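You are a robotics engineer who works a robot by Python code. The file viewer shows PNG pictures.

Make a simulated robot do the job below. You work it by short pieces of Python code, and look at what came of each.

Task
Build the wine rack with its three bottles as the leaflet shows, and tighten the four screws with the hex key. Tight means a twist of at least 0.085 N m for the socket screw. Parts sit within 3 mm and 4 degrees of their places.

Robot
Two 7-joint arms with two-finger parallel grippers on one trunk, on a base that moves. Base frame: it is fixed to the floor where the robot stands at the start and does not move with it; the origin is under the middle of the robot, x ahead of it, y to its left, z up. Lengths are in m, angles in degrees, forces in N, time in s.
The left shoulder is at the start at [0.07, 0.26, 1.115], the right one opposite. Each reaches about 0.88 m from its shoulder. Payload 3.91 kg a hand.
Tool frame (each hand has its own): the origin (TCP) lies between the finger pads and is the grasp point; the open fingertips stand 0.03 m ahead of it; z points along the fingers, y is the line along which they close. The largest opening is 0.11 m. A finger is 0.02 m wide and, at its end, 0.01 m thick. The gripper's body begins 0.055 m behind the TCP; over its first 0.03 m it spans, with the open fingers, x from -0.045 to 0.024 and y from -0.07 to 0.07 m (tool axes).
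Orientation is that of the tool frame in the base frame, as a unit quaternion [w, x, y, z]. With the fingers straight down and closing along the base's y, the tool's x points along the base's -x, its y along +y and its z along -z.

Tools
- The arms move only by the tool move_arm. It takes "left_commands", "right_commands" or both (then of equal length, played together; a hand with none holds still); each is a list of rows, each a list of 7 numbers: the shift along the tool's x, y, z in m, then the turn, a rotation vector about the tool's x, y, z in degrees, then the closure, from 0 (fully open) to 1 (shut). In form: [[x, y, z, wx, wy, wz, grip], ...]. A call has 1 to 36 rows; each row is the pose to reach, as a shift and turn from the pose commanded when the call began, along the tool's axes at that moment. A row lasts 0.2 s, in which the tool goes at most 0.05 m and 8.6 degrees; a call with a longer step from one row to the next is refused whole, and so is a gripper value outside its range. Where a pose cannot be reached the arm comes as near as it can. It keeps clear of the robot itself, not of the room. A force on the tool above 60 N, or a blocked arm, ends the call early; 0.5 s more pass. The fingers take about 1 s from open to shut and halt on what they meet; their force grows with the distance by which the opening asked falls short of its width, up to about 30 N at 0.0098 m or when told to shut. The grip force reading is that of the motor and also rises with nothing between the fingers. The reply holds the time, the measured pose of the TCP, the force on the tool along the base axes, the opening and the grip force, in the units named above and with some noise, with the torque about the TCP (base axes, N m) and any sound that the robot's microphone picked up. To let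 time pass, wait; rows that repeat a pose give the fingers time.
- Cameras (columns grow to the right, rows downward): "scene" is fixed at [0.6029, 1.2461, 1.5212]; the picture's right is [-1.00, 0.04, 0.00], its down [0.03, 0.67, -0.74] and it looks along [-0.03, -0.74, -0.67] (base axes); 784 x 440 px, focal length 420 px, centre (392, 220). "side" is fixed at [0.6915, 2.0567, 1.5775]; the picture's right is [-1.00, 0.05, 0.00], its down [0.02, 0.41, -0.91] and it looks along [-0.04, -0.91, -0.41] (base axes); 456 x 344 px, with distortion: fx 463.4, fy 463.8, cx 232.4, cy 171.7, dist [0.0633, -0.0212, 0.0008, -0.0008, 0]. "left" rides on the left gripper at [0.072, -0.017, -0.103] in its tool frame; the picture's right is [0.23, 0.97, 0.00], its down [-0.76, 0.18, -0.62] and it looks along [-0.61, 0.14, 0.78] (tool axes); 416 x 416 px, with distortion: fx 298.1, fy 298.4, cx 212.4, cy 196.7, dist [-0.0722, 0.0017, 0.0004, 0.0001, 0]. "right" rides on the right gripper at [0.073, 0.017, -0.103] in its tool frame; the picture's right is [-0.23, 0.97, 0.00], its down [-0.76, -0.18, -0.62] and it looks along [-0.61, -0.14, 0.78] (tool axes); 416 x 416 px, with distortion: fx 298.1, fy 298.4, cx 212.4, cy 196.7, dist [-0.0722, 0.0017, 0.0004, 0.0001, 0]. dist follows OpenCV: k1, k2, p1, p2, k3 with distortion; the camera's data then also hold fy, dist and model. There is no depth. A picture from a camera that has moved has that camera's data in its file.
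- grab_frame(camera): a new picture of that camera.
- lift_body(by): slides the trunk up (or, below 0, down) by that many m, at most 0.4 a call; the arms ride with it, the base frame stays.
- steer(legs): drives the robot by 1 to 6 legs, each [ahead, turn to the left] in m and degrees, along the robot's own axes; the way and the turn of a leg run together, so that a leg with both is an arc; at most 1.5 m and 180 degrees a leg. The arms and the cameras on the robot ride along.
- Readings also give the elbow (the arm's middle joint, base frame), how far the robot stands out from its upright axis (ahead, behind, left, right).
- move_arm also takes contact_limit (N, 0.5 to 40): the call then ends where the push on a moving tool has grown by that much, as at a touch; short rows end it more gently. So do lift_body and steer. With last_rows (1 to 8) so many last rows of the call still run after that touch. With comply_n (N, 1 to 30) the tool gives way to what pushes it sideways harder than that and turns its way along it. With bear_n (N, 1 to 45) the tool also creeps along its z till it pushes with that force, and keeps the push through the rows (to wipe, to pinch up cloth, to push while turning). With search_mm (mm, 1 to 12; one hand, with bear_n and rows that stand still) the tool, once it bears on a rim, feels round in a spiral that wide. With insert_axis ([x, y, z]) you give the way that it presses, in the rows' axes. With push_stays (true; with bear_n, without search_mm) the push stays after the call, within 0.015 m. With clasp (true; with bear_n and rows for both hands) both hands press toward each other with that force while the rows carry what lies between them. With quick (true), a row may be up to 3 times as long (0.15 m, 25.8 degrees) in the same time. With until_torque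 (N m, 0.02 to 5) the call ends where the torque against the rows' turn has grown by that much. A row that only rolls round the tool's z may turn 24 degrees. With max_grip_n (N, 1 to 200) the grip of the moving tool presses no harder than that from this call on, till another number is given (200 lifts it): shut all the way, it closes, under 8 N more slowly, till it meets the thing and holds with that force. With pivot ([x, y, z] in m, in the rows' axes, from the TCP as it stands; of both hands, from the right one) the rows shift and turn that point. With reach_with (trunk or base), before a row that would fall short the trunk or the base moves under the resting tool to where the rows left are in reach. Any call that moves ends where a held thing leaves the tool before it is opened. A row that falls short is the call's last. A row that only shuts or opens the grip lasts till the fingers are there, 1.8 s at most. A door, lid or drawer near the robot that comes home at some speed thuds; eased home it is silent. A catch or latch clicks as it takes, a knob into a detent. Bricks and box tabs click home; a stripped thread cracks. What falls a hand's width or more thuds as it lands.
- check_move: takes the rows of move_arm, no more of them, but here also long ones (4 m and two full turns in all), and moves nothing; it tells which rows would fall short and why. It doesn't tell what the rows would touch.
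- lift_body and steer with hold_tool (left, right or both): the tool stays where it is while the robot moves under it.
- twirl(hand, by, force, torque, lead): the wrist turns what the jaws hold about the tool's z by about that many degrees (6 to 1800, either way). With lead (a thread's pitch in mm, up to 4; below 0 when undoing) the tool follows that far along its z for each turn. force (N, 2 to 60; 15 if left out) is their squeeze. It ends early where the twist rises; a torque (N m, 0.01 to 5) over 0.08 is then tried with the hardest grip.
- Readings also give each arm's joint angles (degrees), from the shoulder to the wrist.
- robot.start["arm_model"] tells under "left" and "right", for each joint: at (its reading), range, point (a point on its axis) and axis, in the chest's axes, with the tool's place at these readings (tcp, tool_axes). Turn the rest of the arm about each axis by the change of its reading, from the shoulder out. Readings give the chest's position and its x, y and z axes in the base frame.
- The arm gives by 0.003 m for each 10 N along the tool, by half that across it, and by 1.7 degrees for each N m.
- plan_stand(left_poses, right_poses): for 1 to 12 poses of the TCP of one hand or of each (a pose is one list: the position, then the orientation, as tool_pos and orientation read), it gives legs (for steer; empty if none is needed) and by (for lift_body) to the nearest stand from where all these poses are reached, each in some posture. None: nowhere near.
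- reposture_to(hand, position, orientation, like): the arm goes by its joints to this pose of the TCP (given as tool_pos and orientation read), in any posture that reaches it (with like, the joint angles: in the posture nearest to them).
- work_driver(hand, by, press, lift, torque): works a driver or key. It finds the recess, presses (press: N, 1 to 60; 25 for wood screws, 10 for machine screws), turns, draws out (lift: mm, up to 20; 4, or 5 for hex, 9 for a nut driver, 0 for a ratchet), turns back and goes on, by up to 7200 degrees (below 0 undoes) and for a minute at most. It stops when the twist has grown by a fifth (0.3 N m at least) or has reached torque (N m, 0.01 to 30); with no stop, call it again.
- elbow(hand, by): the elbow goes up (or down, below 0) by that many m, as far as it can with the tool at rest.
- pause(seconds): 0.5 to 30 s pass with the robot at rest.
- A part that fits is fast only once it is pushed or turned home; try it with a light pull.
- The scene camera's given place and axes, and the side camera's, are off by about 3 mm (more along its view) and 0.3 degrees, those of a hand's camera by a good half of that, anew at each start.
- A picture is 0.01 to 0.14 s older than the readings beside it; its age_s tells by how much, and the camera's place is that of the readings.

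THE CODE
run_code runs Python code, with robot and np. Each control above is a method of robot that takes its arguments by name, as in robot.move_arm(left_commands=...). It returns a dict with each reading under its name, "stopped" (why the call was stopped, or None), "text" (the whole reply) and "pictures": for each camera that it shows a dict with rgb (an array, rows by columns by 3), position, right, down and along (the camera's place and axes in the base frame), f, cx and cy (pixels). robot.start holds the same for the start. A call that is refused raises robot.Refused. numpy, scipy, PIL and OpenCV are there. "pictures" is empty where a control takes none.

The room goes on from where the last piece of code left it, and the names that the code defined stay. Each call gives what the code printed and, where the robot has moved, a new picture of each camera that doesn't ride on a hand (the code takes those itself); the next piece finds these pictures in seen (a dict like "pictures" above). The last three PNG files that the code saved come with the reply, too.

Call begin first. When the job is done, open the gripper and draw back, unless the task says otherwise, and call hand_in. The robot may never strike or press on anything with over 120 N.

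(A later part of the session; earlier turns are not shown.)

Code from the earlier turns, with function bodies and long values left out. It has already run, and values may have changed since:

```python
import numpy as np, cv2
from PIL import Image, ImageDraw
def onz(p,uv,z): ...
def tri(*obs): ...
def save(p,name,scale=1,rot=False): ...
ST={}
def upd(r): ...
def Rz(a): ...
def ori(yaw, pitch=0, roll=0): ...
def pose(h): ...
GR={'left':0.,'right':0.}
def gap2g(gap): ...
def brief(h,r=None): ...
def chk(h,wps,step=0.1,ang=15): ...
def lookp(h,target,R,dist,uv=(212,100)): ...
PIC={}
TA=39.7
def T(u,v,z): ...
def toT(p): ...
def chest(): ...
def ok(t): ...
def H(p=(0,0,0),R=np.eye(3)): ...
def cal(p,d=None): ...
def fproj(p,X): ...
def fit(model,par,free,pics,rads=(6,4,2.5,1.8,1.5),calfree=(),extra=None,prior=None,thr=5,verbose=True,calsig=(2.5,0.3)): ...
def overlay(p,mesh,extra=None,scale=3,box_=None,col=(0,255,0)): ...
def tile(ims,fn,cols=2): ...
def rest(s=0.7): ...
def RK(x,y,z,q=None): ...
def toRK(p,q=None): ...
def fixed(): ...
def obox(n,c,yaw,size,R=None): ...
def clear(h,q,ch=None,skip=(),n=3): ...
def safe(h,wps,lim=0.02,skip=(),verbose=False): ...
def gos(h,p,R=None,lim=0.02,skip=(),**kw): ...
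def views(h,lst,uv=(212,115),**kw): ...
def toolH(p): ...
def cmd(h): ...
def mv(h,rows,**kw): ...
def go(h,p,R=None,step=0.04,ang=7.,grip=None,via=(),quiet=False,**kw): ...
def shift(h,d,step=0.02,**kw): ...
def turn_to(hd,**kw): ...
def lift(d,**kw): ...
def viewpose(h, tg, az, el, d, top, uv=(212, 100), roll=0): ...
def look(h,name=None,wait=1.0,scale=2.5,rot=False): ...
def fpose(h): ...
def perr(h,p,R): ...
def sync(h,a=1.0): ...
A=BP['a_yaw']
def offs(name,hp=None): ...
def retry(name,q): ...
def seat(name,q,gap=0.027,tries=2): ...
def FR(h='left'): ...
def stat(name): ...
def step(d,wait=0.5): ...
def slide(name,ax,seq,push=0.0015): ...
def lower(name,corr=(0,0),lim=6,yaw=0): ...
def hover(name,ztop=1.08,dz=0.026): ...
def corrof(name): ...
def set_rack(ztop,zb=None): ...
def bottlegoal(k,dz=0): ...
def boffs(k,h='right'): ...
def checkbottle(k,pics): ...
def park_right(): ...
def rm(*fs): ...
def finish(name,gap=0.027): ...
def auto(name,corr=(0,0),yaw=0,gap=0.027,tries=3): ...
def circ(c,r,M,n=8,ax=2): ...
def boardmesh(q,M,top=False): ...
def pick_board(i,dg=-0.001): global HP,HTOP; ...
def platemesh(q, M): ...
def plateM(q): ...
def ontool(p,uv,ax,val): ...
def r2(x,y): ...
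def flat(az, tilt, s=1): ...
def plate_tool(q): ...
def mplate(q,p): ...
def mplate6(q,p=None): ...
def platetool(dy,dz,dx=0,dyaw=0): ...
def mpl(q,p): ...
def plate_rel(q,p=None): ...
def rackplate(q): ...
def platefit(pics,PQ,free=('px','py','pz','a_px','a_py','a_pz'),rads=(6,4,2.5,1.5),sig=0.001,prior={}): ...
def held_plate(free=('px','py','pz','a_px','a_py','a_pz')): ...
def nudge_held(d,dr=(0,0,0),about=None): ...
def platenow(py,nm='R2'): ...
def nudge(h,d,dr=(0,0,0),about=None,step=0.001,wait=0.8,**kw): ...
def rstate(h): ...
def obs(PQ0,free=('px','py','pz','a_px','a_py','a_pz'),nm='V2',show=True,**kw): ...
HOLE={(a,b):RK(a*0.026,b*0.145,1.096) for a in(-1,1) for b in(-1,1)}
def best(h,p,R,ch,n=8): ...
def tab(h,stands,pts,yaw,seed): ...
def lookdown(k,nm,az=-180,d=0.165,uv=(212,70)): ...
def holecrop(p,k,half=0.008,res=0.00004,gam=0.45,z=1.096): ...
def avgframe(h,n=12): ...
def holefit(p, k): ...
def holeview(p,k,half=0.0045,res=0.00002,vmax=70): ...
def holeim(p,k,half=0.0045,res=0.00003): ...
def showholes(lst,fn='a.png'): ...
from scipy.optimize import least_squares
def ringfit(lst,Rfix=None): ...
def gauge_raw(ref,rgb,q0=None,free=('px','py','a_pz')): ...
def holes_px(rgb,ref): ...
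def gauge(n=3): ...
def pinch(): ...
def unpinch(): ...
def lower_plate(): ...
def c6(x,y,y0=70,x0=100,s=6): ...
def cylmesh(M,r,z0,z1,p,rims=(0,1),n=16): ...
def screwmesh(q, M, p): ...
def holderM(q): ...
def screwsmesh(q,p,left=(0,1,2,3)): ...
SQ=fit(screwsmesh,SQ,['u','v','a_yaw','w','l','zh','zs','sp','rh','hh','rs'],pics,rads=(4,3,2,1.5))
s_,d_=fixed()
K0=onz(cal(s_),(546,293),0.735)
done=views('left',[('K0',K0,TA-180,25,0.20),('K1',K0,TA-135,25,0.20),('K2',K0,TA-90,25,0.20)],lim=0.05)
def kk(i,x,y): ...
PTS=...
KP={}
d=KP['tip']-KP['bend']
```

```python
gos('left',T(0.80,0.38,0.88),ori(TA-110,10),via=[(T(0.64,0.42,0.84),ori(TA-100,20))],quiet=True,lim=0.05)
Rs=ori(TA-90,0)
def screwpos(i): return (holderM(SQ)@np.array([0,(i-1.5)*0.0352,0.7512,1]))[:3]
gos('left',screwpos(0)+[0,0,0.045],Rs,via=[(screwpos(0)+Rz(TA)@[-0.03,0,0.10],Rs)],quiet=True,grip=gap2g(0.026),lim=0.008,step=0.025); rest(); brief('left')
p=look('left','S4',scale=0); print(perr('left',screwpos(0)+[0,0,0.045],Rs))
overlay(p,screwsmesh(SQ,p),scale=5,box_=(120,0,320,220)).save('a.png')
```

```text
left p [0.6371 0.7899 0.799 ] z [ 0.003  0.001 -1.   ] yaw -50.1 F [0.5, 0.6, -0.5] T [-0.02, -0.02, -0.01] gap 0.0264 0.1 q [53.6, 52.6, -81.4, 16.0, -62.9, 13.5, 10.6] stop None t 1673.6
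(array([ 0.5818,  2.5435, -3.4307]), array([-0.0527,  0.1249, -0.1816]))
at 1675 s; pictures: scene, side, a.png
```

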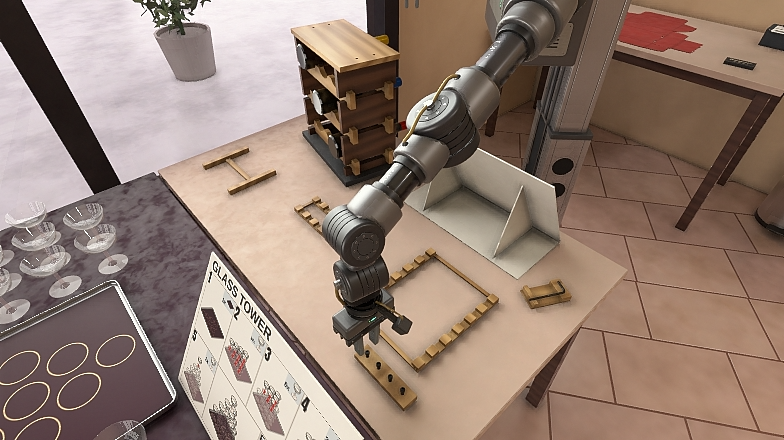

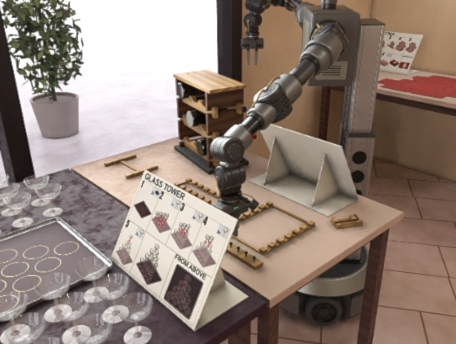

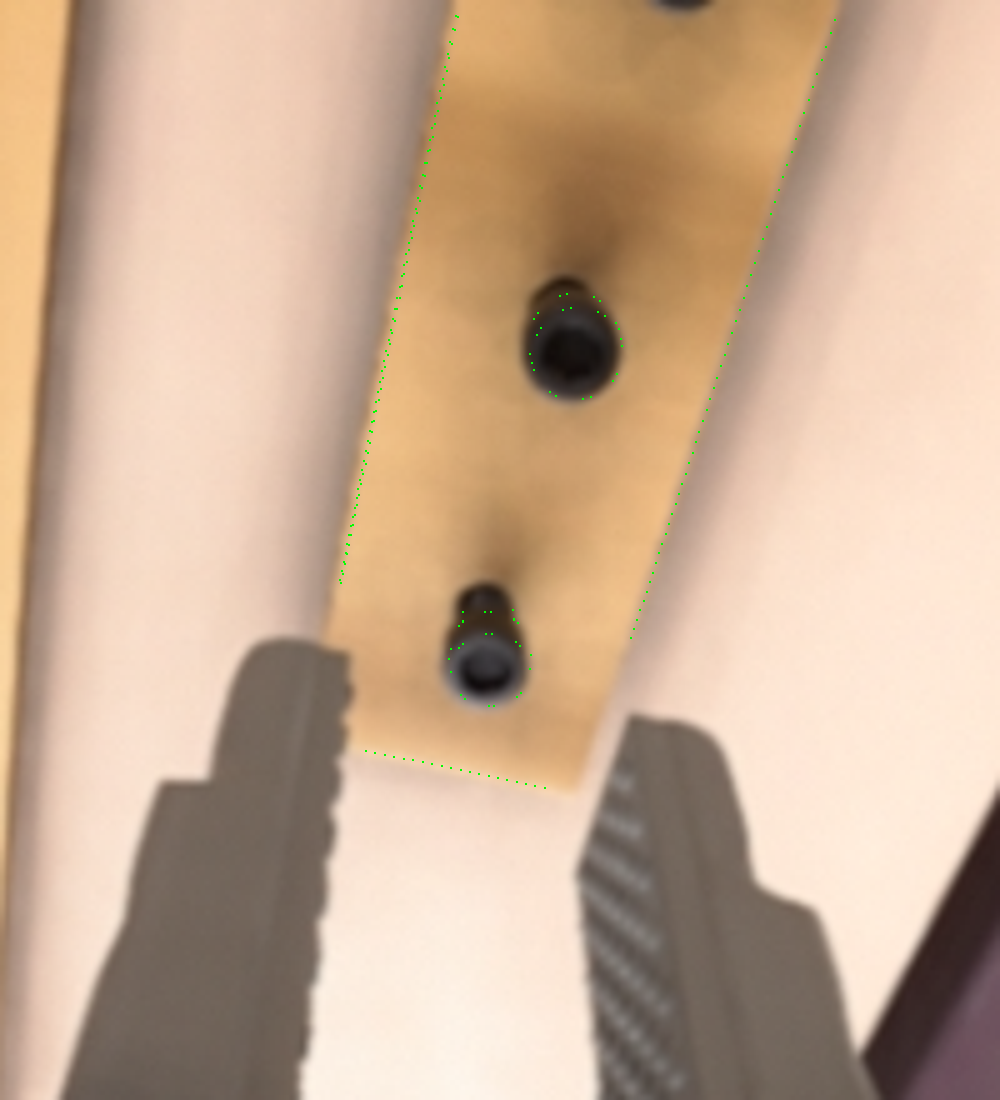

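```python
def c5(x,y): return ((x+.5)/5-.5+120,(y+.5)/5-.5)
g=p['gap']/2
print(ontool(p,c5(630,715),2,0.03),ontool(p,c5(577,875),2,0.03),ontool(p,c5(350,655),2,0.03),g)
print(ontool(p,c5(630,715),0,0.01),ontool(p,c5(577,875),0,-0.01),ontool(p,c5(350,655),0,0.01))
shift('left',[0,0,0.06],quiet=True); lift(-0.06)
gos('left',screwpos(0)+[0,0,0.038],Rs,quiet=True,lim=0.005,step=0.01); rest(); brief('left'); print(clear('left',ST['left_joint angles'],n=4))
p=look('left','S5',scale=0); print(perr('left',screwpos(0)+[0,0,0.038],Rs))
overlay(p,screwsmesh(SQ,p),scale=5,box_=(120,0,320,220)).save('a.png')
```

```text
[0.0087 0.0144 0.03  ] [-0.0112  0.0146  0.03  ] [ 0.0087 -0.0142  0.03  ] 0.0132
[0.01   0.0137 0.0274] [-0.01    0.0141  0.0282] [ 0.01   -0.0143  0.0273]
chest z 1.2473 None
left p [0.637  0.791  0.7892] z [ 0.001 -0.003 -1.   ] yaw -50.7 F [0.0, 0.1, 0.3] T [-0.03, 0.0, -0.03] gap 0.0264 0.1 q [53.1, 63.5, -70.2, 37.0, -69.1, 1.6, 16.1] stop None t 1679.3
[(0.049, 'glassleaf', 'body'), (0.089, 'sholder', 'body'), (0.096, 'rails', 'body'), (0.12, 'table', 'body')]
(array([ 0.6329,  1.3173, -0.206 ]), array([0.0777, 0.0322, 0.3457]))
at 1680 s; pictures: scene, side, a.png
```

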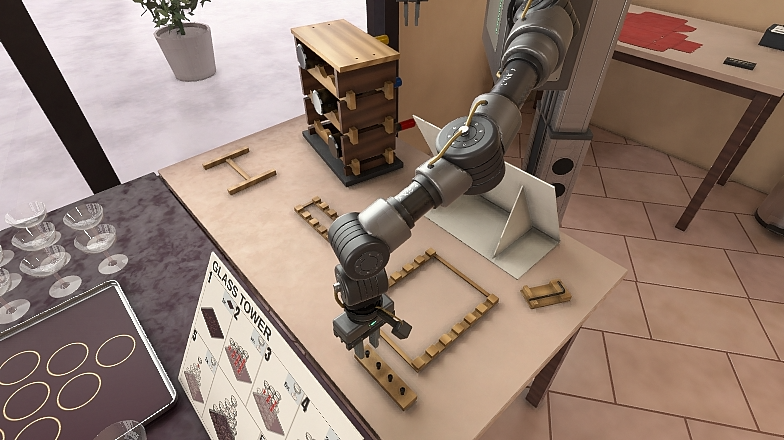

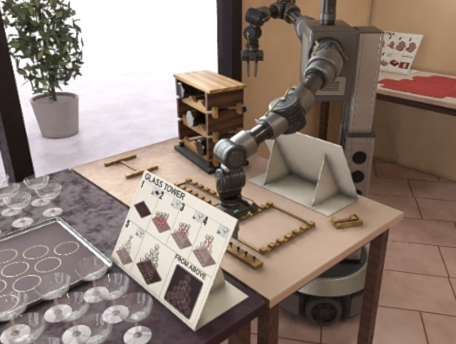

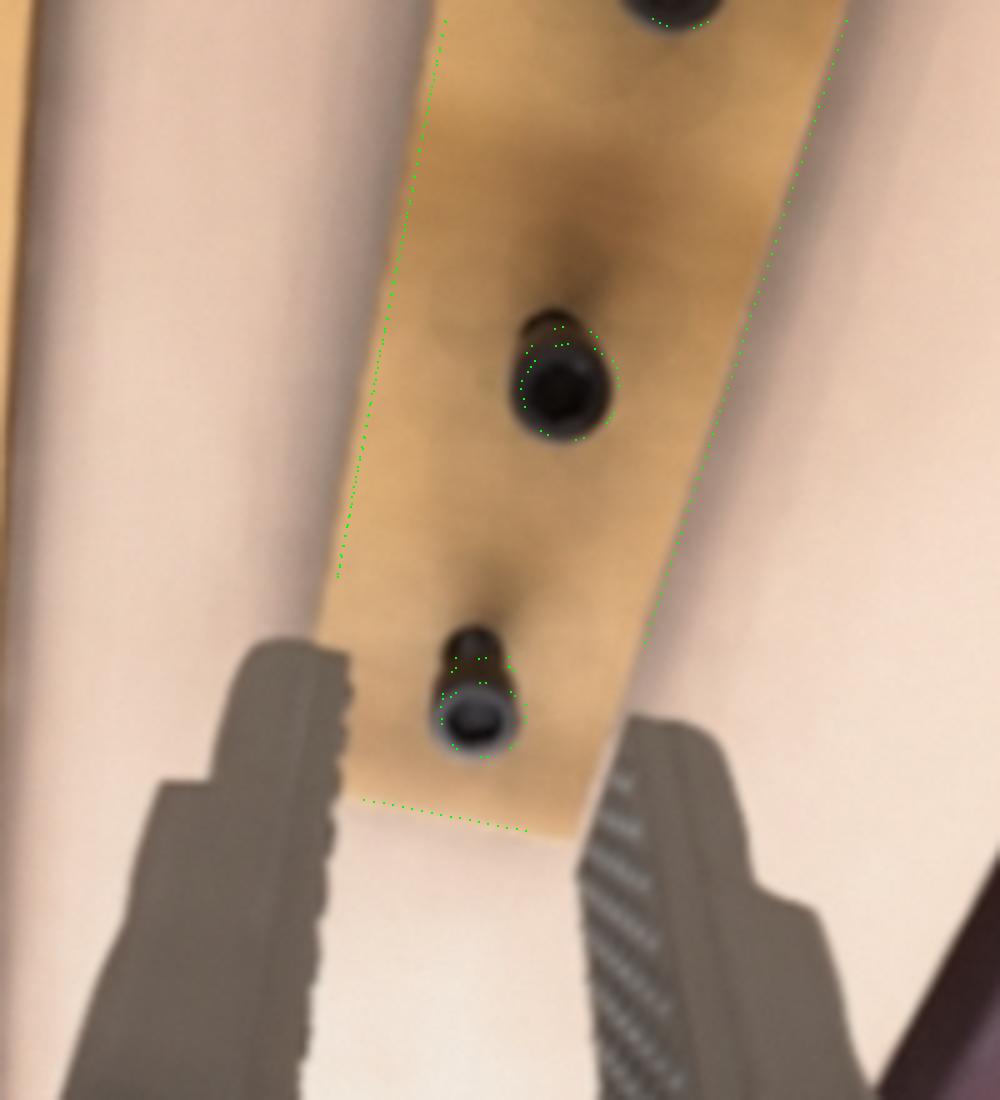

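```python
SQ.update(rh=0.0045,hh=0.0055,rs=0.0028)
def headfit(p,X0,Ls=0.0105,rads=(4,3,2,1.5)):
    def m(q,p): return screwmesh(q,H((q['X'],q['Y'],X0[2])),p)
    m.perpic=True
    q=fit(m,dict(SQ,Ls=Ls,X=X0[0],Y=X0[1]),['X','Y'],[p],rads=rads,verbose=False)
    X=np.array([q['X'],q['Y'],X0[2]]); t=(np.linalg.inv(toolH(p))@np.r_[X,1])[:3]
    return X,t,m(q,p)
def centre_on(h,X0,depth,nm='S5',tol=0.0003,n=4,Ls=0.0105):
    # bring the head's top to tool (0,0,depth)
    for i in range(n):
        p=look(h,nm,scale=0,wait=0.6); X,t,me=headfit(p,X0,Ls); e=t-np.array([0,0,depth]); print('head in tool',(t*1000).round(2))
        if np.abs(e[:2]).max()<tol and abs(e[2])<0.0008: break
        if i<n-1:
            pc,Rc_=cmd(h); go(h,pc+Rc_@e*(1 if i==0 else 0.8),Rc_,step=0.003,quiet=True)
    return p,X,me
p,X,me=centre_on('left',screwpos(0),0.034)
shift('left',[0,0,-0.010],step=0.002,quiet=True,contact_limit=3)
p,X,me=centre_on('left',screwpos(0),0.0235); brief('left')
overlay(p,me,scale=5,box_=(120,0,320,220)).save('a.png')
```

```text
head in tool [ 0.67  0.71 38.2 ]
head in tool [ 0.57  0.5  33.37]
head in tool [ 0.63  0.38 33.42]
head in tool [ 0.48 -0.99 33.73]
head in tool [-0.17 -1.49 23.76]
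head in tool [-0.66  0.22 23.53]
head in tool [ 0.3   0.65 23.74]
head in tool [ 1.21 -0.13 23.32]
left p [0.6387 0.792  0.774 ] z [ 0.001 -0.003 -1.   ] yaw -50.7 F [-0.3, -0.6, -0.1] T [0.0, 0.0, -0.02] gap 0.0264 0.0 q [52.9, 61.0, -71.5, 32.0, -67.6, 3.2, 13.9] stop None t 1689.4
at 1689 s; pictures: scene, side, a.png
```

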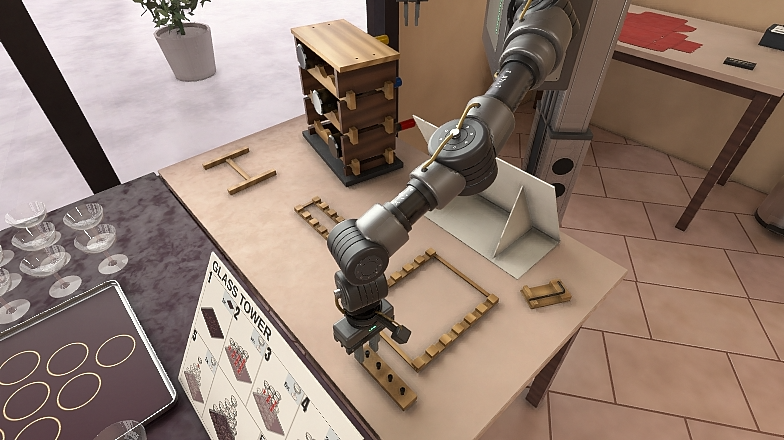

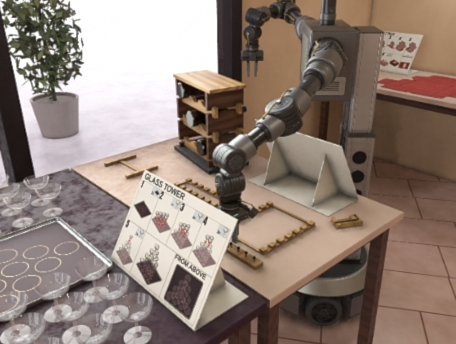

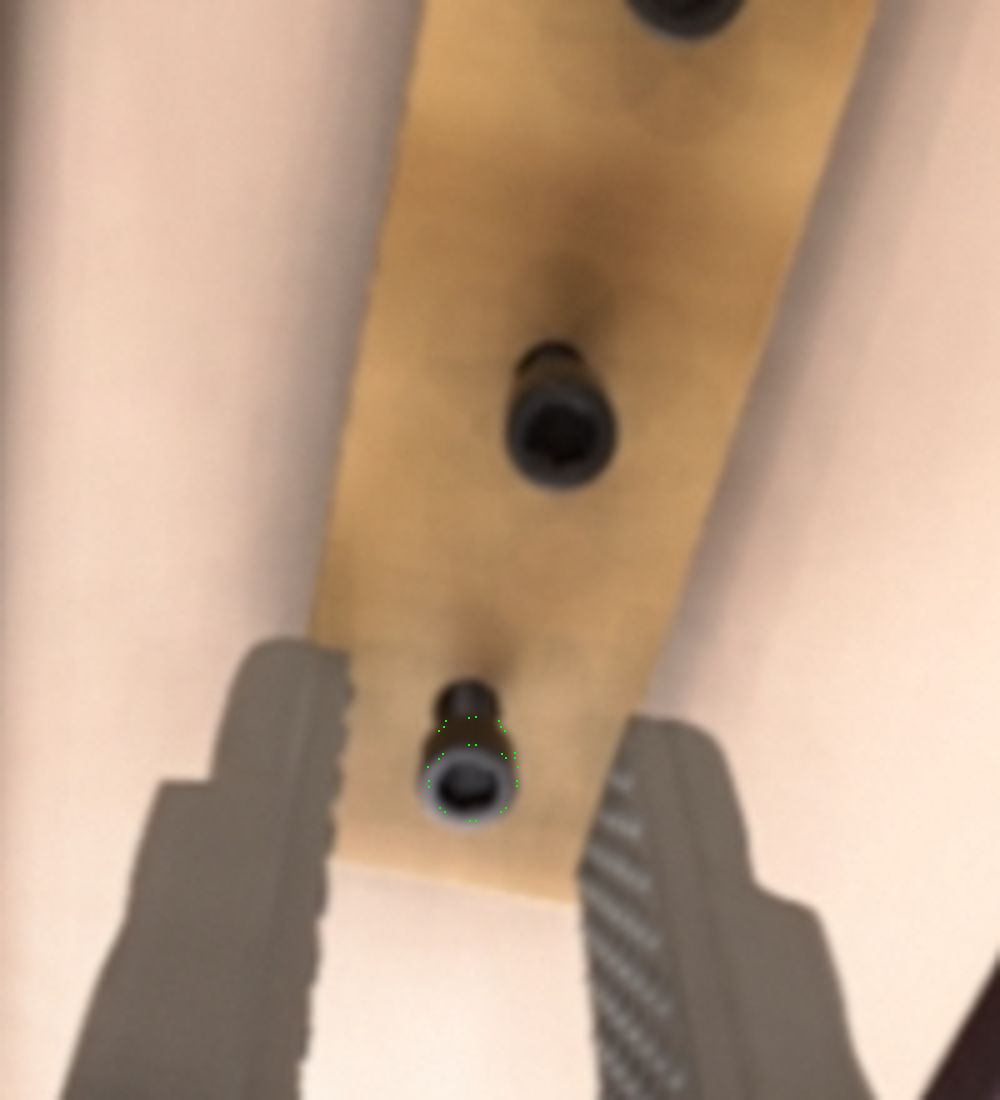

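```python
rows=[[0,0,0,0,0,0,g] for g in [0.82,0.86,0.89,0.91,0.93,0.96,1,1,1]]
r=mv('left',rows); print(r['stopped']); rest(); brief('left')
p1=look('left','S6',scale=0)
r=shift('left',[0,0,0.022],step=0.002,quiet=True,contact_limit=5); print(r['stopped']); rest(); brief('left')
r=shift('left',[0,0,0.04],step=0.01,quiet=True); rest(); brief('left')
p2=look('left','S7',scale=0)
tile([Image.fromarray(p['rgb'][80:220,150:280]).resize((780,840),Image.LANCZOS) for p in(p1,p2)],'a.png')
```

```text
None
left p [0.6383 0.7921 0.7742] z [-0.001 -0.002 -1.   ] yaw -50.7 F [-0.4, 0.2, 0.0] T [-0.03, 0.01, -0.03] gap 0.0087 17.2 q [53.1, 60.8, -71.6, 31.7, -67.7, 3.2, 13.7] stop None t 1692.2
None
left p [0.637  0.7923 0.796 ] z [-0.001 -0.002 -1.   ] yaw -50.7 F [-0.2, 0.1, -0.7] T [0.01, 0.02, -0.04] gap 0.0087 17.9 q [53.4, 64.3, -69.5, 38.4, -70.1, 0.8, 16.6] stop None t 1696.5
left p [0.638  0.7933 0.8377] z [-0.001 -0.002 -1.   ] yaw -50.7 F [0.3, -0.4, -0.9] T [0.0, 0.02, -0.01] gap 0.0087 17.4 q [56.4, 68.4, -67.7, 45.0, -75.1, -1.8, 19.2] stop None t 1698.4
at 1699 s; pictures: scene, side, a.png
```

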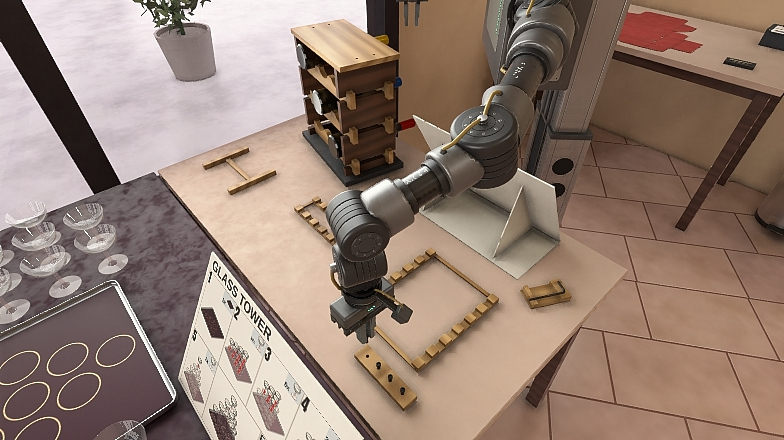

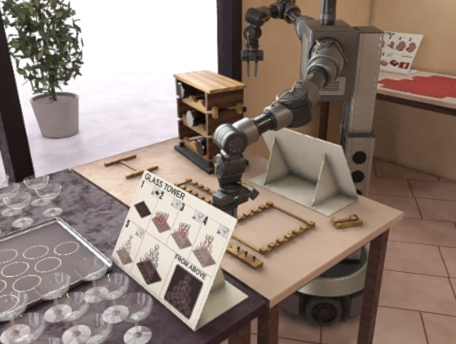

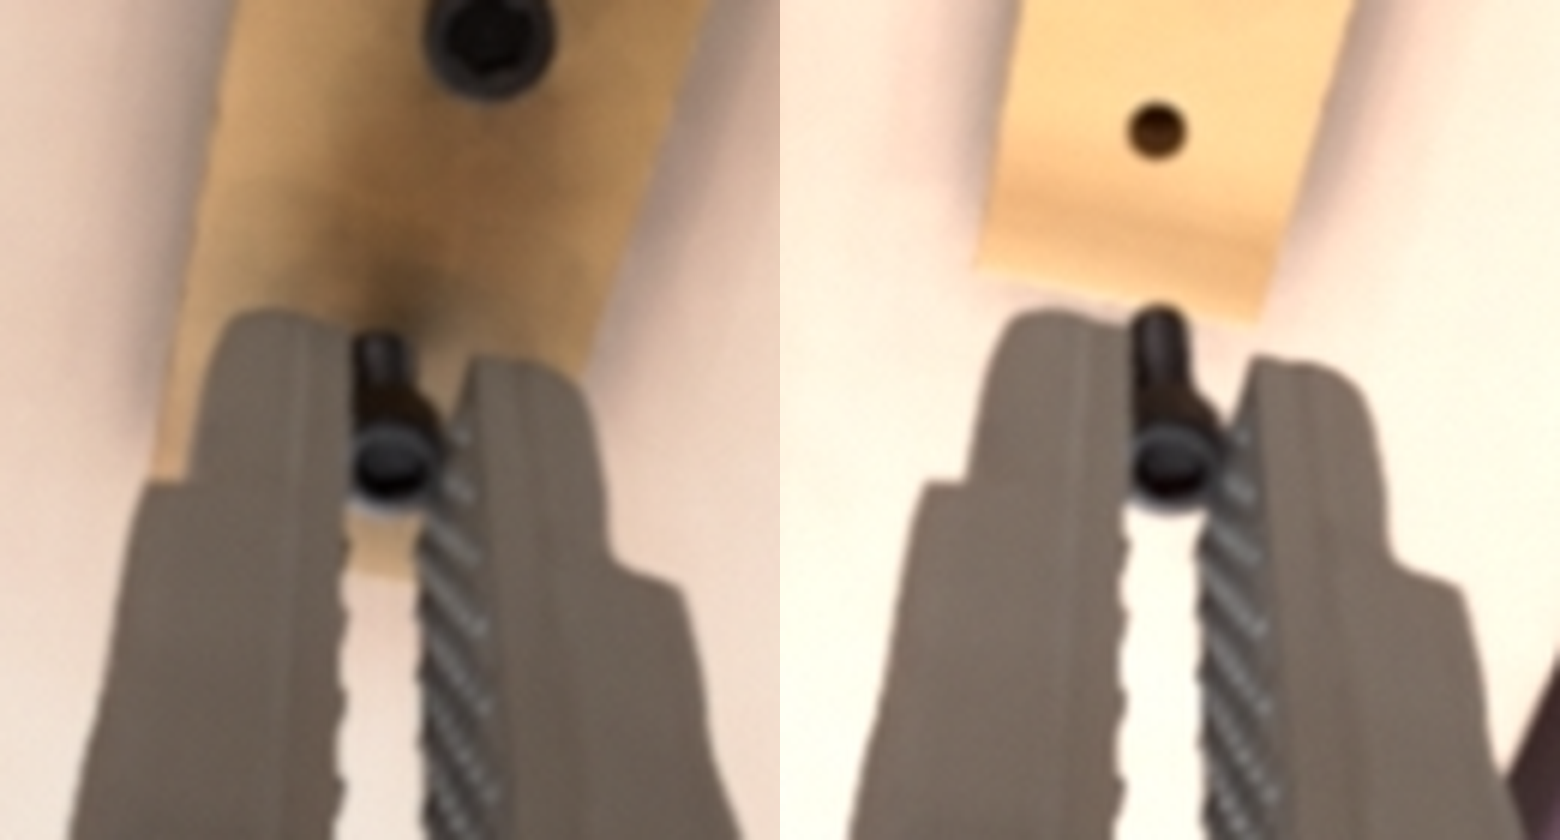

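```python
def to_rack(hd):
    gos('left',T(0.845,-0.02,1.01),ori(TA-160,0),via=[(T(0.93,0.15,0.92),ori(TA-110,0))],quiet=True)
    lift(1.425-chest()[0][2]); turn_to(hd); brief('left')
to_rack(-62)
Rt=ori(A-180,0)
k=(1,1)
gos('left',HOLE[k]+[0,0,0.075],Rt,via=[(RK(0.15,0.17,1.19),Rt)],quiet=True,lim=0.01); rest(); brief('left')
for az in (10,25,40):
  for el in (10,20):
    for d in (0.2,):
      for top in (0,1):
        po,Ro=viewpose('right',HOLE[k]+[0,0,0.015],A+az,el,d,top,uv=(208,90))
        try: w=safe('right',[(RK(-0.26,-0.10,1.2),flat(A+20,40,1)),(po,Ro)],0.01)
        except RuntimeError: continue
        t=chk('right',[(RK(-0.26,-0.10,1.2),Ro),(po,Ro)],0.05,10)
        print(az,el,d,top,toRK(po).round(3),ok(t),w)
```

```text
chest z 1.4214 None
base [  0.196  -0.013 -62.8  ] None
left p [0.7625 0.3583 1.1833] z [ 0.004  0.001 -1.   ] yaw -137.8 F [0.5, 0.1, -0.6] T [0.01, -0.02, 0.0] gap 0.0087 17.4 q [116.4, 61.4, -123.3, 108.2, -77.0, 8.4, 19.5] stop None t 1708.8
left p [0.6518 0.1391 1.1709] z [-0.002 -0.    -1.   ] yaw -151.4 F [-0.4, 0.1, -0.2] T [0.02, 0.01, -0.04] gap 0.0087 17.2 q [107.5, 31.5, -112.8, 123.2, -70.6, 5.3, 51.2] stop None t 1712.2
10 10 0.2 0 [-0.045  0.135  1.161] True (0.07, 'plate', 'body')
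10 10 0.2 1 [-0.057  0.129  1.088] False (0.01, 'plate', 'body')
10 20 0.2 0 [-0.035  0.136  1.173] True (0.089, 'plate', 'body')
10 20 0.2 1 [-0.059  0.129  1.103] False (0.011, 'plate', 'body')
25 10 0.2 0 [-0.039  0.117  1.161] True (0.061, 'plate', 'cam')
NOT MOVED, clearance (-0.014, 'plate', 'body')
25 20 0.2 0 [-0.03   0.121  1.173] True (0.08, 'plate', 'cam')
NOT MOVED, clearance (-0.016, 'plate', 'body')
40 10 0.2 0 [-0.03   0.101  1.161] True (0.039, 'plate', 'cam')
NOT MOVED, clearance (-0.029, 'plate', 'body')
40 20 0.2 0 [-0.022  0.107  1.173] True (0.065, 'plate', 'cam')
NOT MOVED, clearance (-0.029, 'plate', 'body')
at 1712 s; pictures: scene, side
```

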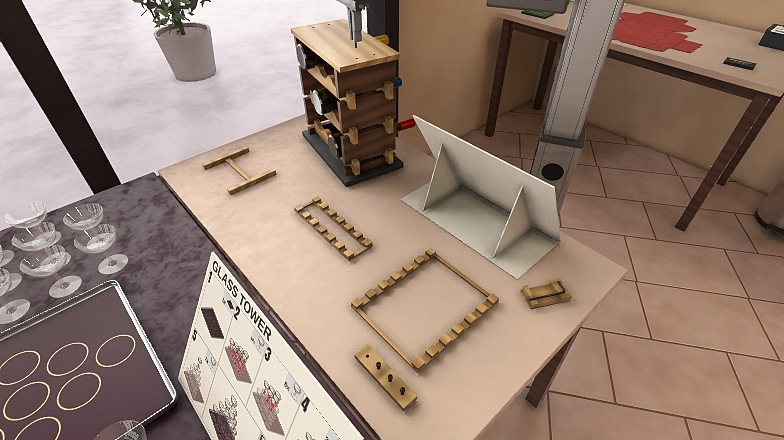

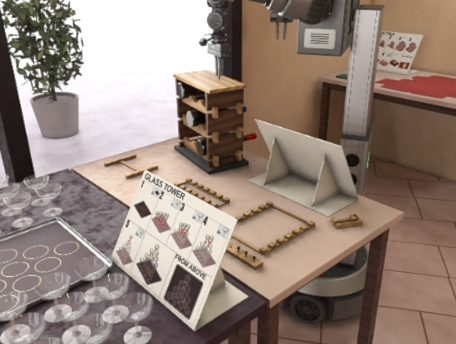

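```python
def watch(k,az=40,el=15,d=0.27,via=()):
    po,Ro=viewpose('right',HOLE[k]+[0,0,0.015],A+az,el,d,0,uv=(208,80))
    gos('right',po,Ro,via=via,quiet=True,grip=0.0,lim=0.015); brief('right')
watch(k,via=[(RK(-0.26,-0.12,1.21),ori(A+45,0))])
gos('left',HOLE[k]+[0,0,0.06],Rt,quiet=True,lim=0.01,step=0.01); rest()
pl=look('left','T0',scale=0); pr=look('right','T1',scale=0,wait=0)
def zoom(p,X,w=100,h=100,s=8,mesh=None):
    u=np.array(fproj(cal(p),np.array(X)[None]))[0]; x0=int(np.clip(u[0]-w/2,0,416-w)); y0=int(np.clip(u[1]-h/2,0,416-h))
    if mesh is not None: return overlay(p,mesh,scale=s,box_=(x0,y0,x0+w,y0+h))
    return Image.fromarray(p['rgb'][y0:y0+h,x0:x0+w]).resize((w*s,h*s),Image.LANCZOS)
tile([zoom(pl,HOLE[k]+[0,0,0.015]),zoom(pr,HOLE[k]+[0,0,0.015]).rotate(180)],'a.png'); save(pr,'b.png',2,True)
```

```text
right p [0.6023 0.0129 1.1924] z [ 0.301  0.791 -0.534] yaw 76.1 F [-0.4, -0.8, 0.3] T [0.0, 0.03, 0.04] gap 0.1098 0.2 q [86.0, 21.9, -103.3, 111.6, -19.9, -2.1, 68.0] stop None t 1716.8
at 1719 s; pictures: scene, side, a.png, b.png
```

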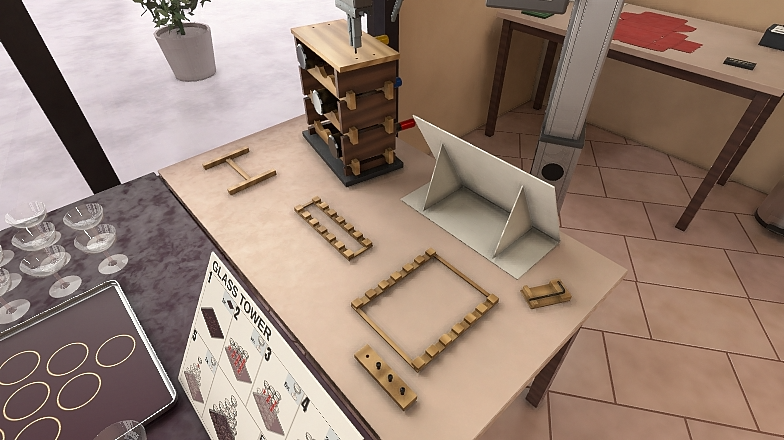

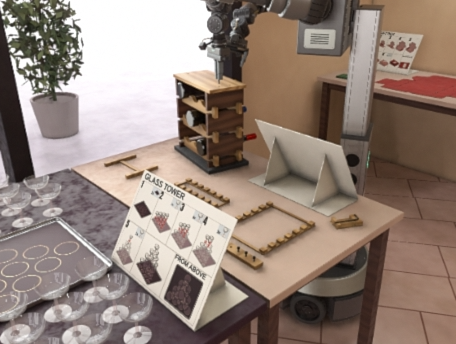

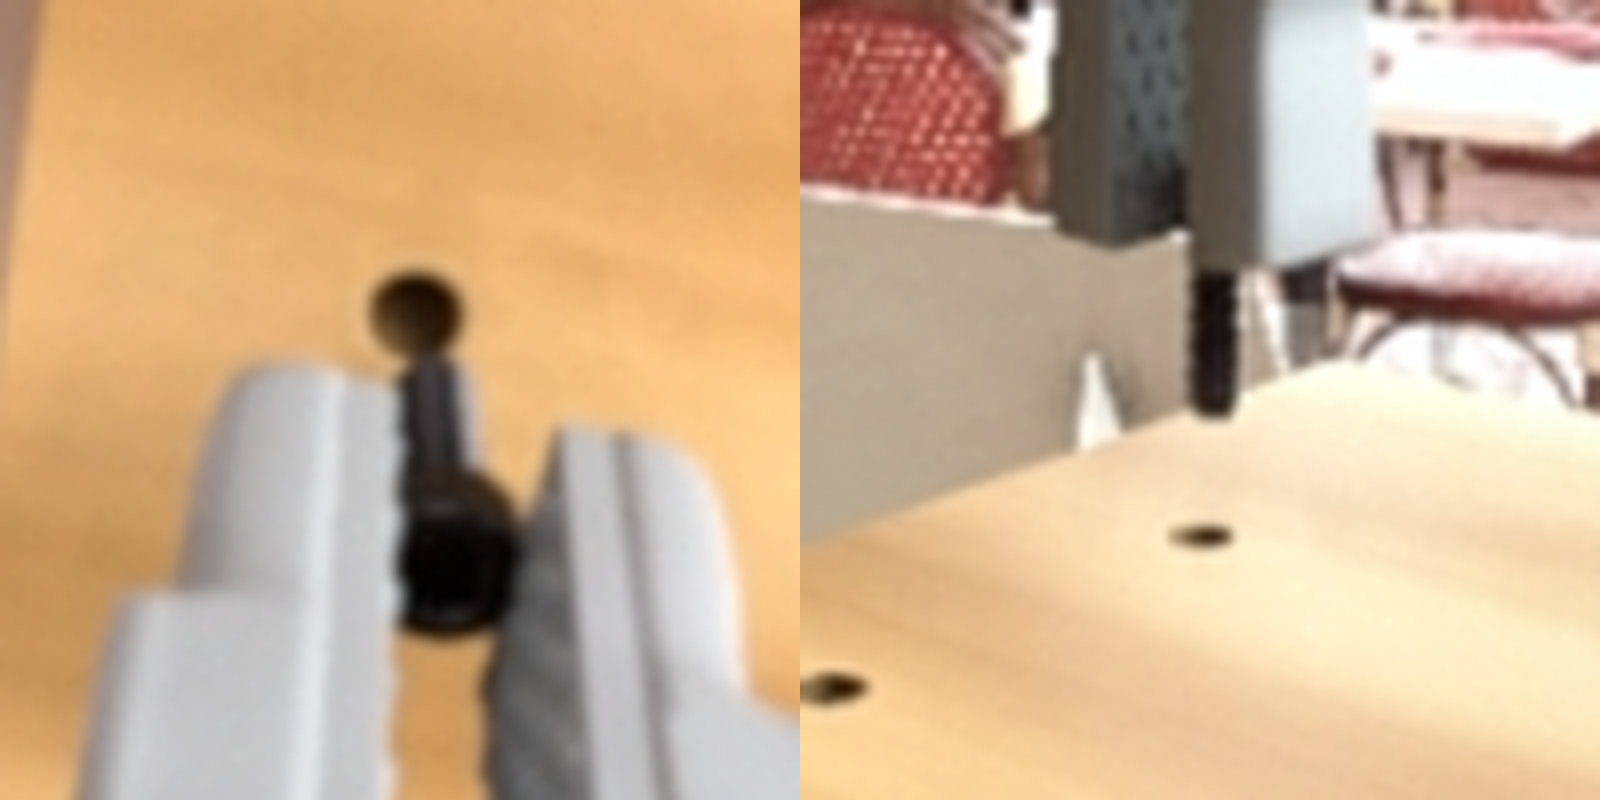

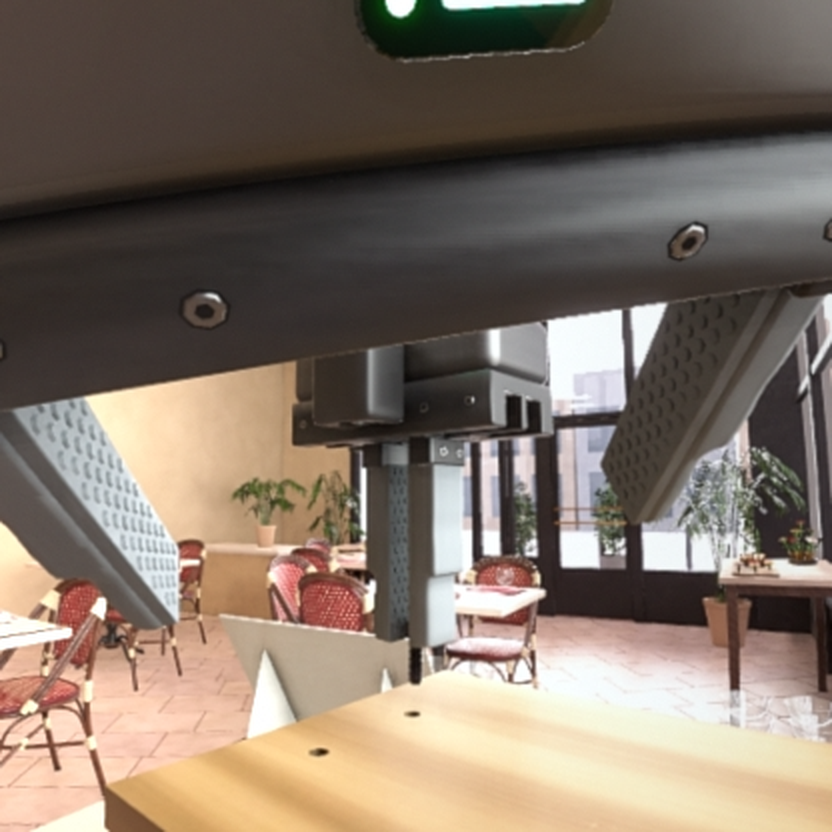

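```python
def zoom2(p,X,w=80,h=80,s=10,rot=False,mesh=None):
    u=np.array(fproj(cal(p),np.array(X)[None]))[0]; x0=int(np.clip(u[0]-w/2,0,416-w)); y0=int(np.clip(u[1]-h/2,0,416-h))
    p['zb']=(x0,y0,w,h,s,rot)
    im=overlay(p,mesh,scale=s,box_=(x0,y0,x0+w,y0+h)) if mesh is not None else Image.fromarray(p['rgb'][y0:y0+h,x0:x0+w]).resize((w*s,h*s),Image.LANCZOS)
    return im.rotate(180) if rot else im
def zpx(p,x,y):
    x0,y0,w,h,s,rot=p['zb']; x=x%(w*s)
    if rot: x,y=w*s-1-x,h*s-1-y
    return np.array([(x+.5)/s-.5+x0,(y+.5)/s-.5+y0])
zoom2(pl,HOLE[k]+[0,0,0.015],100,100,8); zoom2(pr,HOLE[k]+[0,0,0.015],100,100,8,True)
def reloff(obs_):
    # obs_: list of (picture, hole pixel, point pixel); returns the point relative to the hole, rack axes, mm
    def res(d):
        out=[]
        for p,uh,ut in obs_:
            Xh=onz(cal(p),uh,1.096); out+=list(np.array(fproj(cal(p),(Xh+Rz(A)@d/1000)[None]))[0]-ut)
        return out
    s=least_squares(res,[0,0,10.]); return s.x.round(2),np.round(s.fun,2)
print(reloff([(pl,zpx(pl,416,314),zpx(pl,438,392)),(pr,zpx(pr,1200,537),zpx(pr,1214,413))]))
print('hole in left tool',(np.linalg.inv(toolH(pl))@np.r_[onz(cal(pl),zpx(pl,416,314),1.096),1])[:3]*1000, toRK(pl['tool'][0]))
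print('head',ontool(pl,zpx(pl,452,575),2,0.0235)*1000,'tip',ontool(pl,zpx(pl,438,392),2,0.048)*1000)
```

```text
(array([ 0.62, -1.51, 13.13]), array([ 0.01, -0.  ,  0.02,  0.  ]))
hole in left tool [ 0.1686 -1.8539 60.5667] [0.0249 0.1432 1.1566]
head [ 0.5532  0.5477 23.5   ] tip [ 0.4841 -0.2776 48.    ]
at 1719 s; pictures: none, as the robot has not moved
```

```python
def lookboth(k,dz=0.006,w=60,s=13):
    pl=look('left','T0',scale=0,wait=0.5); pr=look('right','T1',scale=0,wait=0)
    tile([zoom2(pl,HOLE[k]+[0,0,dz],w,w,s),zoom2(pr,HOLE[k]+[0,0,dz],w,w,s,True)],'a.png')
    print('tcp',(toRK(pl['tool'][0])*1000).round(1),'F',(Rz(A).T@ST['left_contact_force']).round(1),'T',(Rz(A).T@ST['left_ft_torque']).round(2),'gap',ST['left_finger_gap'])
    return pl,pr
nudge('left',[-0.0005,0.0015,-0.006],step=0.002,wait=0); nudge('left',[0,0,-0.0045],step=0.001)
pl,pr=lookboth(k)
```

```text
tcp [  23.4  144.5 1145.8] F [-0.2 -0.1 -0.5] T [ 0.02 -0.01  0.04] gap 0.0087
at 1723 s; pictures: scene, side, a.png
```

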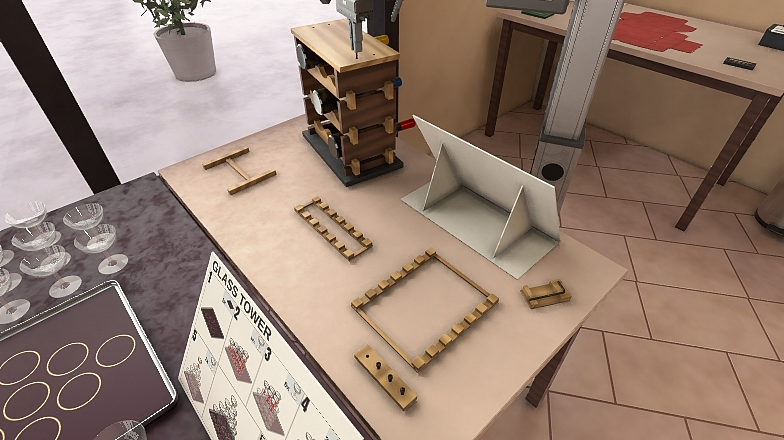

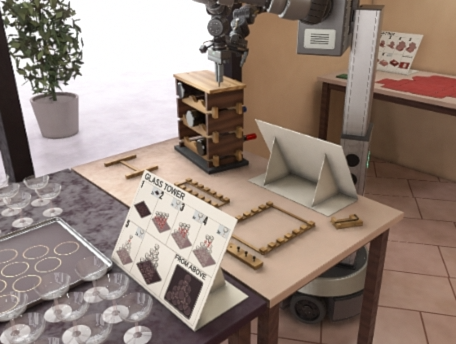

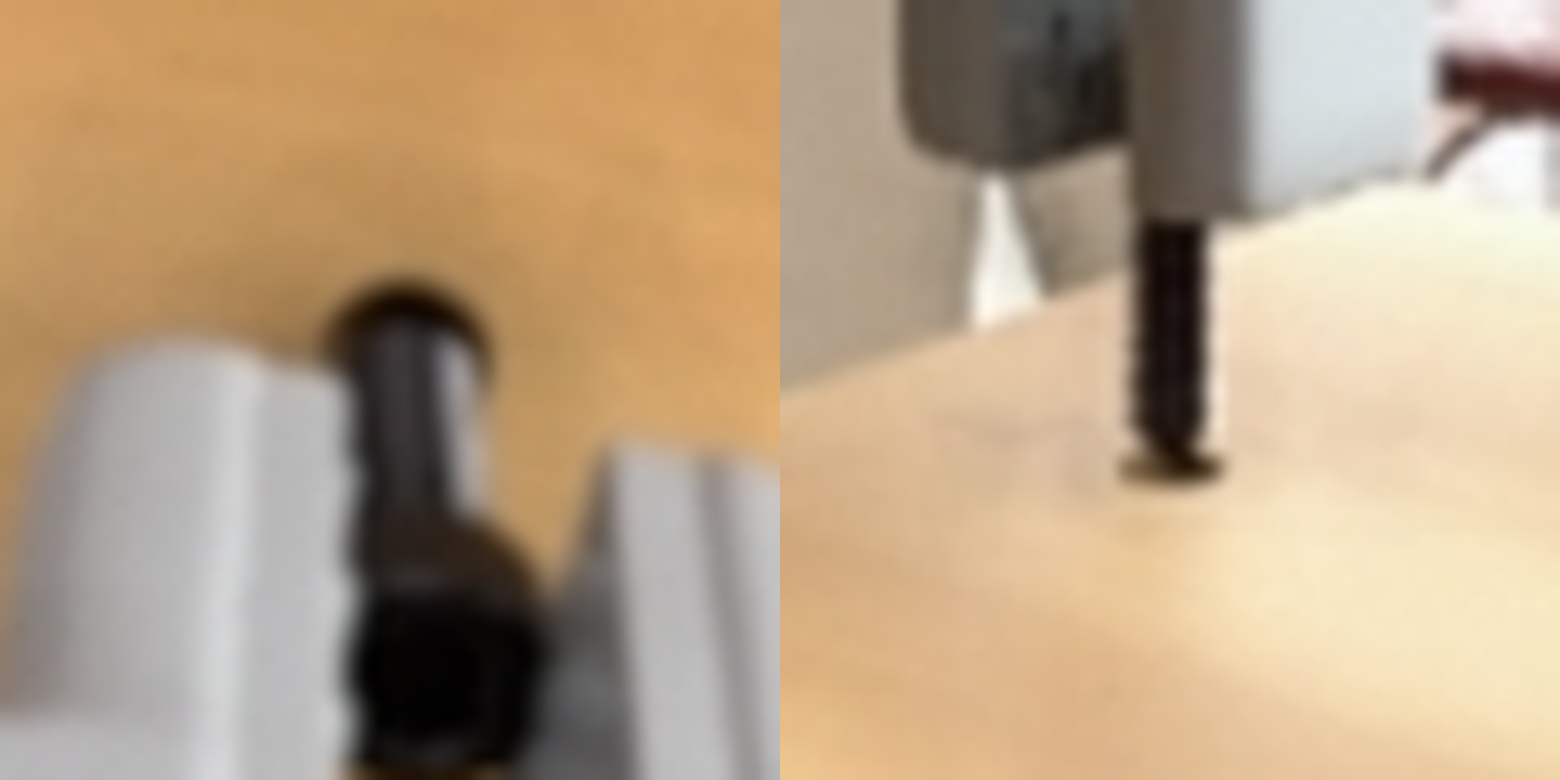

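```python
r=shift('left',[0,0,-0.007],step=0.0007,quiet=True,contact_limit=3); print(r['stopped']); rest(0.5); print(toRK(pose('left')[0]),FR())
if not r['stopped']:
    r=shift('left',[0,0,-0.0115],step=0.0007,quiet=True,contact_limit=3); print(r['stopped']); print(r['text'][-600:])
pl,pr=lookboth(k)
```

```text
None
[0.0248 0.1439 1.1376] (array([-0.6239, -1.1405, -0.2   ]), array([-0.0303,  0.028 , -0.02  ]))
left p [0.6511 0.1379 1.1289] z [-0.001 -0.002 -1.   ] yaw -151.4 F [-0.8, -0.2, -2.9] T [-0.05, 0.04, 0.04] gap 0.0086 17.1 q [102.4, 30.7, -115.4, 121.2, -68.1, -0.4, 49.6] stop stopped in row 13 (left hand): the force on the tool changed by as much as was asked; the commanded pose now lies on the row's line, as far along as the tool got t 1729.2
stopped in row 13 (left hand): the force on the tool changed by as much as was asked; the commanded pose now lies on the row's line, as far along as the tool got
rce: 0.1
right_joint angles: [85.8, 21.9, -103.4, 111.5, -19.8, -2.1, 67.8]
right_elbow: [0.4145, -0.3998, 1.3892]
left joints allow a turn about the tool's z of: [220.0, -120.0]
trunk travel left (down, up): [-0.933, 0.007]
robot x, y, heading: [0.1596, 0.1152, -23.1]
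stands out: [0.519, 0.284, 0.504, 0.439]
chest position: [0.1633, 0.1136, 1.422]
chest axes: [[0.9206, -0.3904, -0.0003], [0.3904, 0.9206, -0.0001], [0.0003, 0.0, 1.0]]
stopped in row 13 (left hand): the force on the tool changed by as much as was asked; the commanded pose now lies on the row's line, as far along as the tool got
tcp [  24.   144.2 1128.8] F [ 0.2  0.1 -2.5] T [0.05 0.04 0.03] gap 0.0086
at 1730 s; pictures: scene, side, a.png
```

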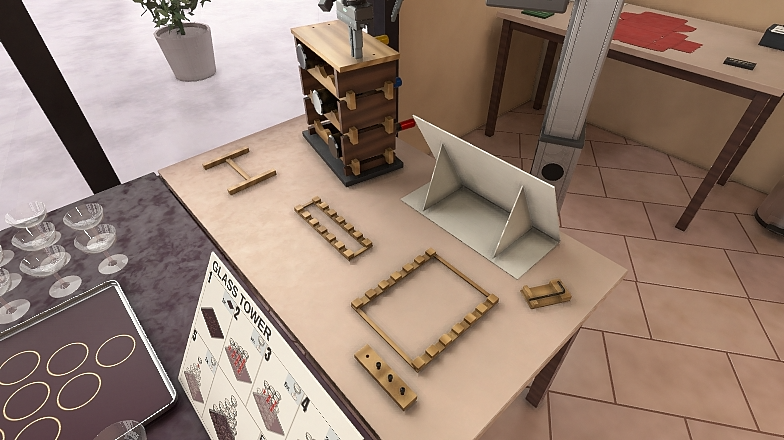

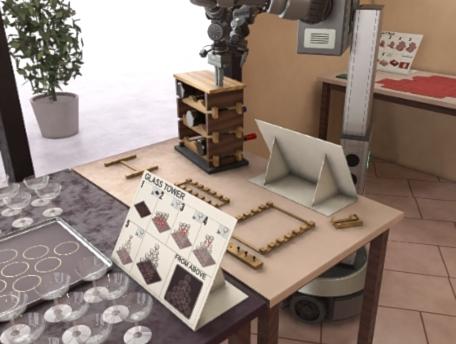

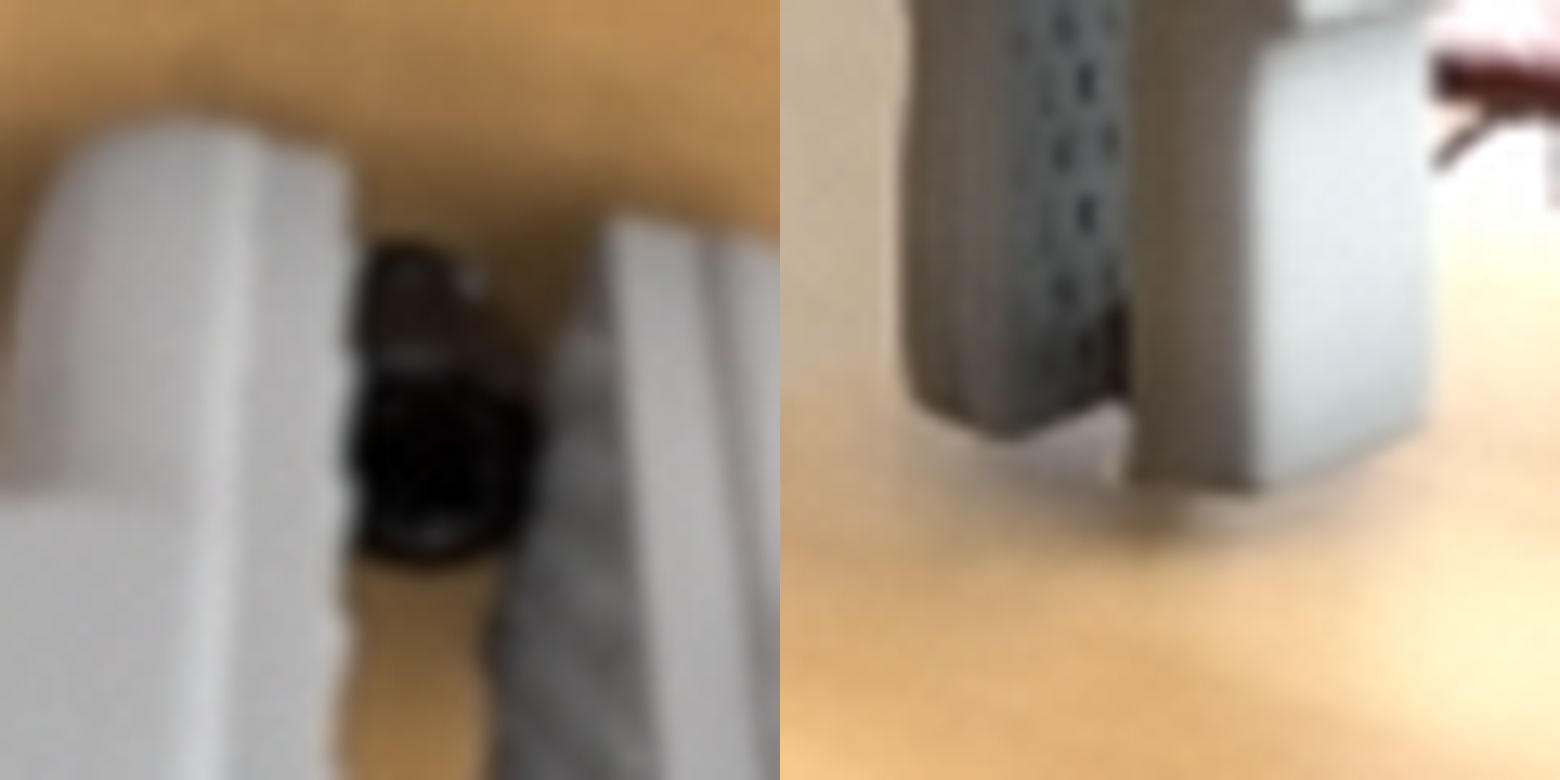

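```python
nudge('left',[0,0,-0.0008]); print(FR())
r=robot.twirl(hand='left',by=360,force=10,lead=0.8); upd(r); print(r['text'][:300],'...',r['text'][-500:]); print({k_:v for k_,v in r.items() if k_ not in ST and k_ not in('text','pictures')})
rest(); sync('left'); brief('left'); GR['left']=gap2g(ST['left_finger_gap']) if isinstance(GR,dict) else None
pl,pr=lookboth(k)
```

```text
(array([-0.4552, -0.207 , -0.1   ]), array([-0.0622,  0.0112,  0.02  ]))
t: 1748.0
left_tool_pos: [0.6526, 0.1386, 1.1279]
left_orientation: [0.002, -0.248, 0.969, 0.002]
left_contact_force: [0.6, -0.7, -0.1]
left_mean force: [0.22, 0.24, -0.48]
left_ft_torque: [-0.01, -0.01, 0.01]
left_finger_gap: 0.0157
left_gripper_force: 0.1
left_joint angles: [91.7, 33.1, -99.2, 120 ... , 0.27, 0.15]
right_ft_torque: [0.03, -0.03, 0.01]
right_finger_gap: 0.1098
right_gripper_force: 0.1
right_joint angles: [85.6, 21.9, -103.5, 111.4, -19.7, -2.1, 67.6]
right_elbow: [0.4135, -0.3984, 1.3909]
trunk travel left (down, up): [-0.933, 0.007]
robot x, y, heading: [0.1596, 0.1152, -23.1]
stands out: [0.518, 0.284, 0.509, 0.439]
chest position: [0.1629, 0.1133, 1.4244]
chest axes: [[0.9207, -0.3904, -0.0002], [0.3904, 0.9207, 0.0], [0.0002, -0.0001, 1.0]]
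fingers rolled: 360.0
strokes: 3
{}
left p [0.6528 0.1385 1.1278] z [ 0.003  0.005 -1.   ] yaw 28.7 F [-0.1, -0.7, -0.2] T [0.0, -0.04, 0.01] gap 0.0157 0.1 q [91.7, 33.1, -99.3, 120.0, -82.4, -2.9, -131.9] stop None t 1748.7
tcp [  25.3  144.5 1128.1] F [0.7 0.3 0. ] T [ 0.01 -0.02  0.  ] gap 0.0157
at 1749 s; pictures: scene, side, a.png
```

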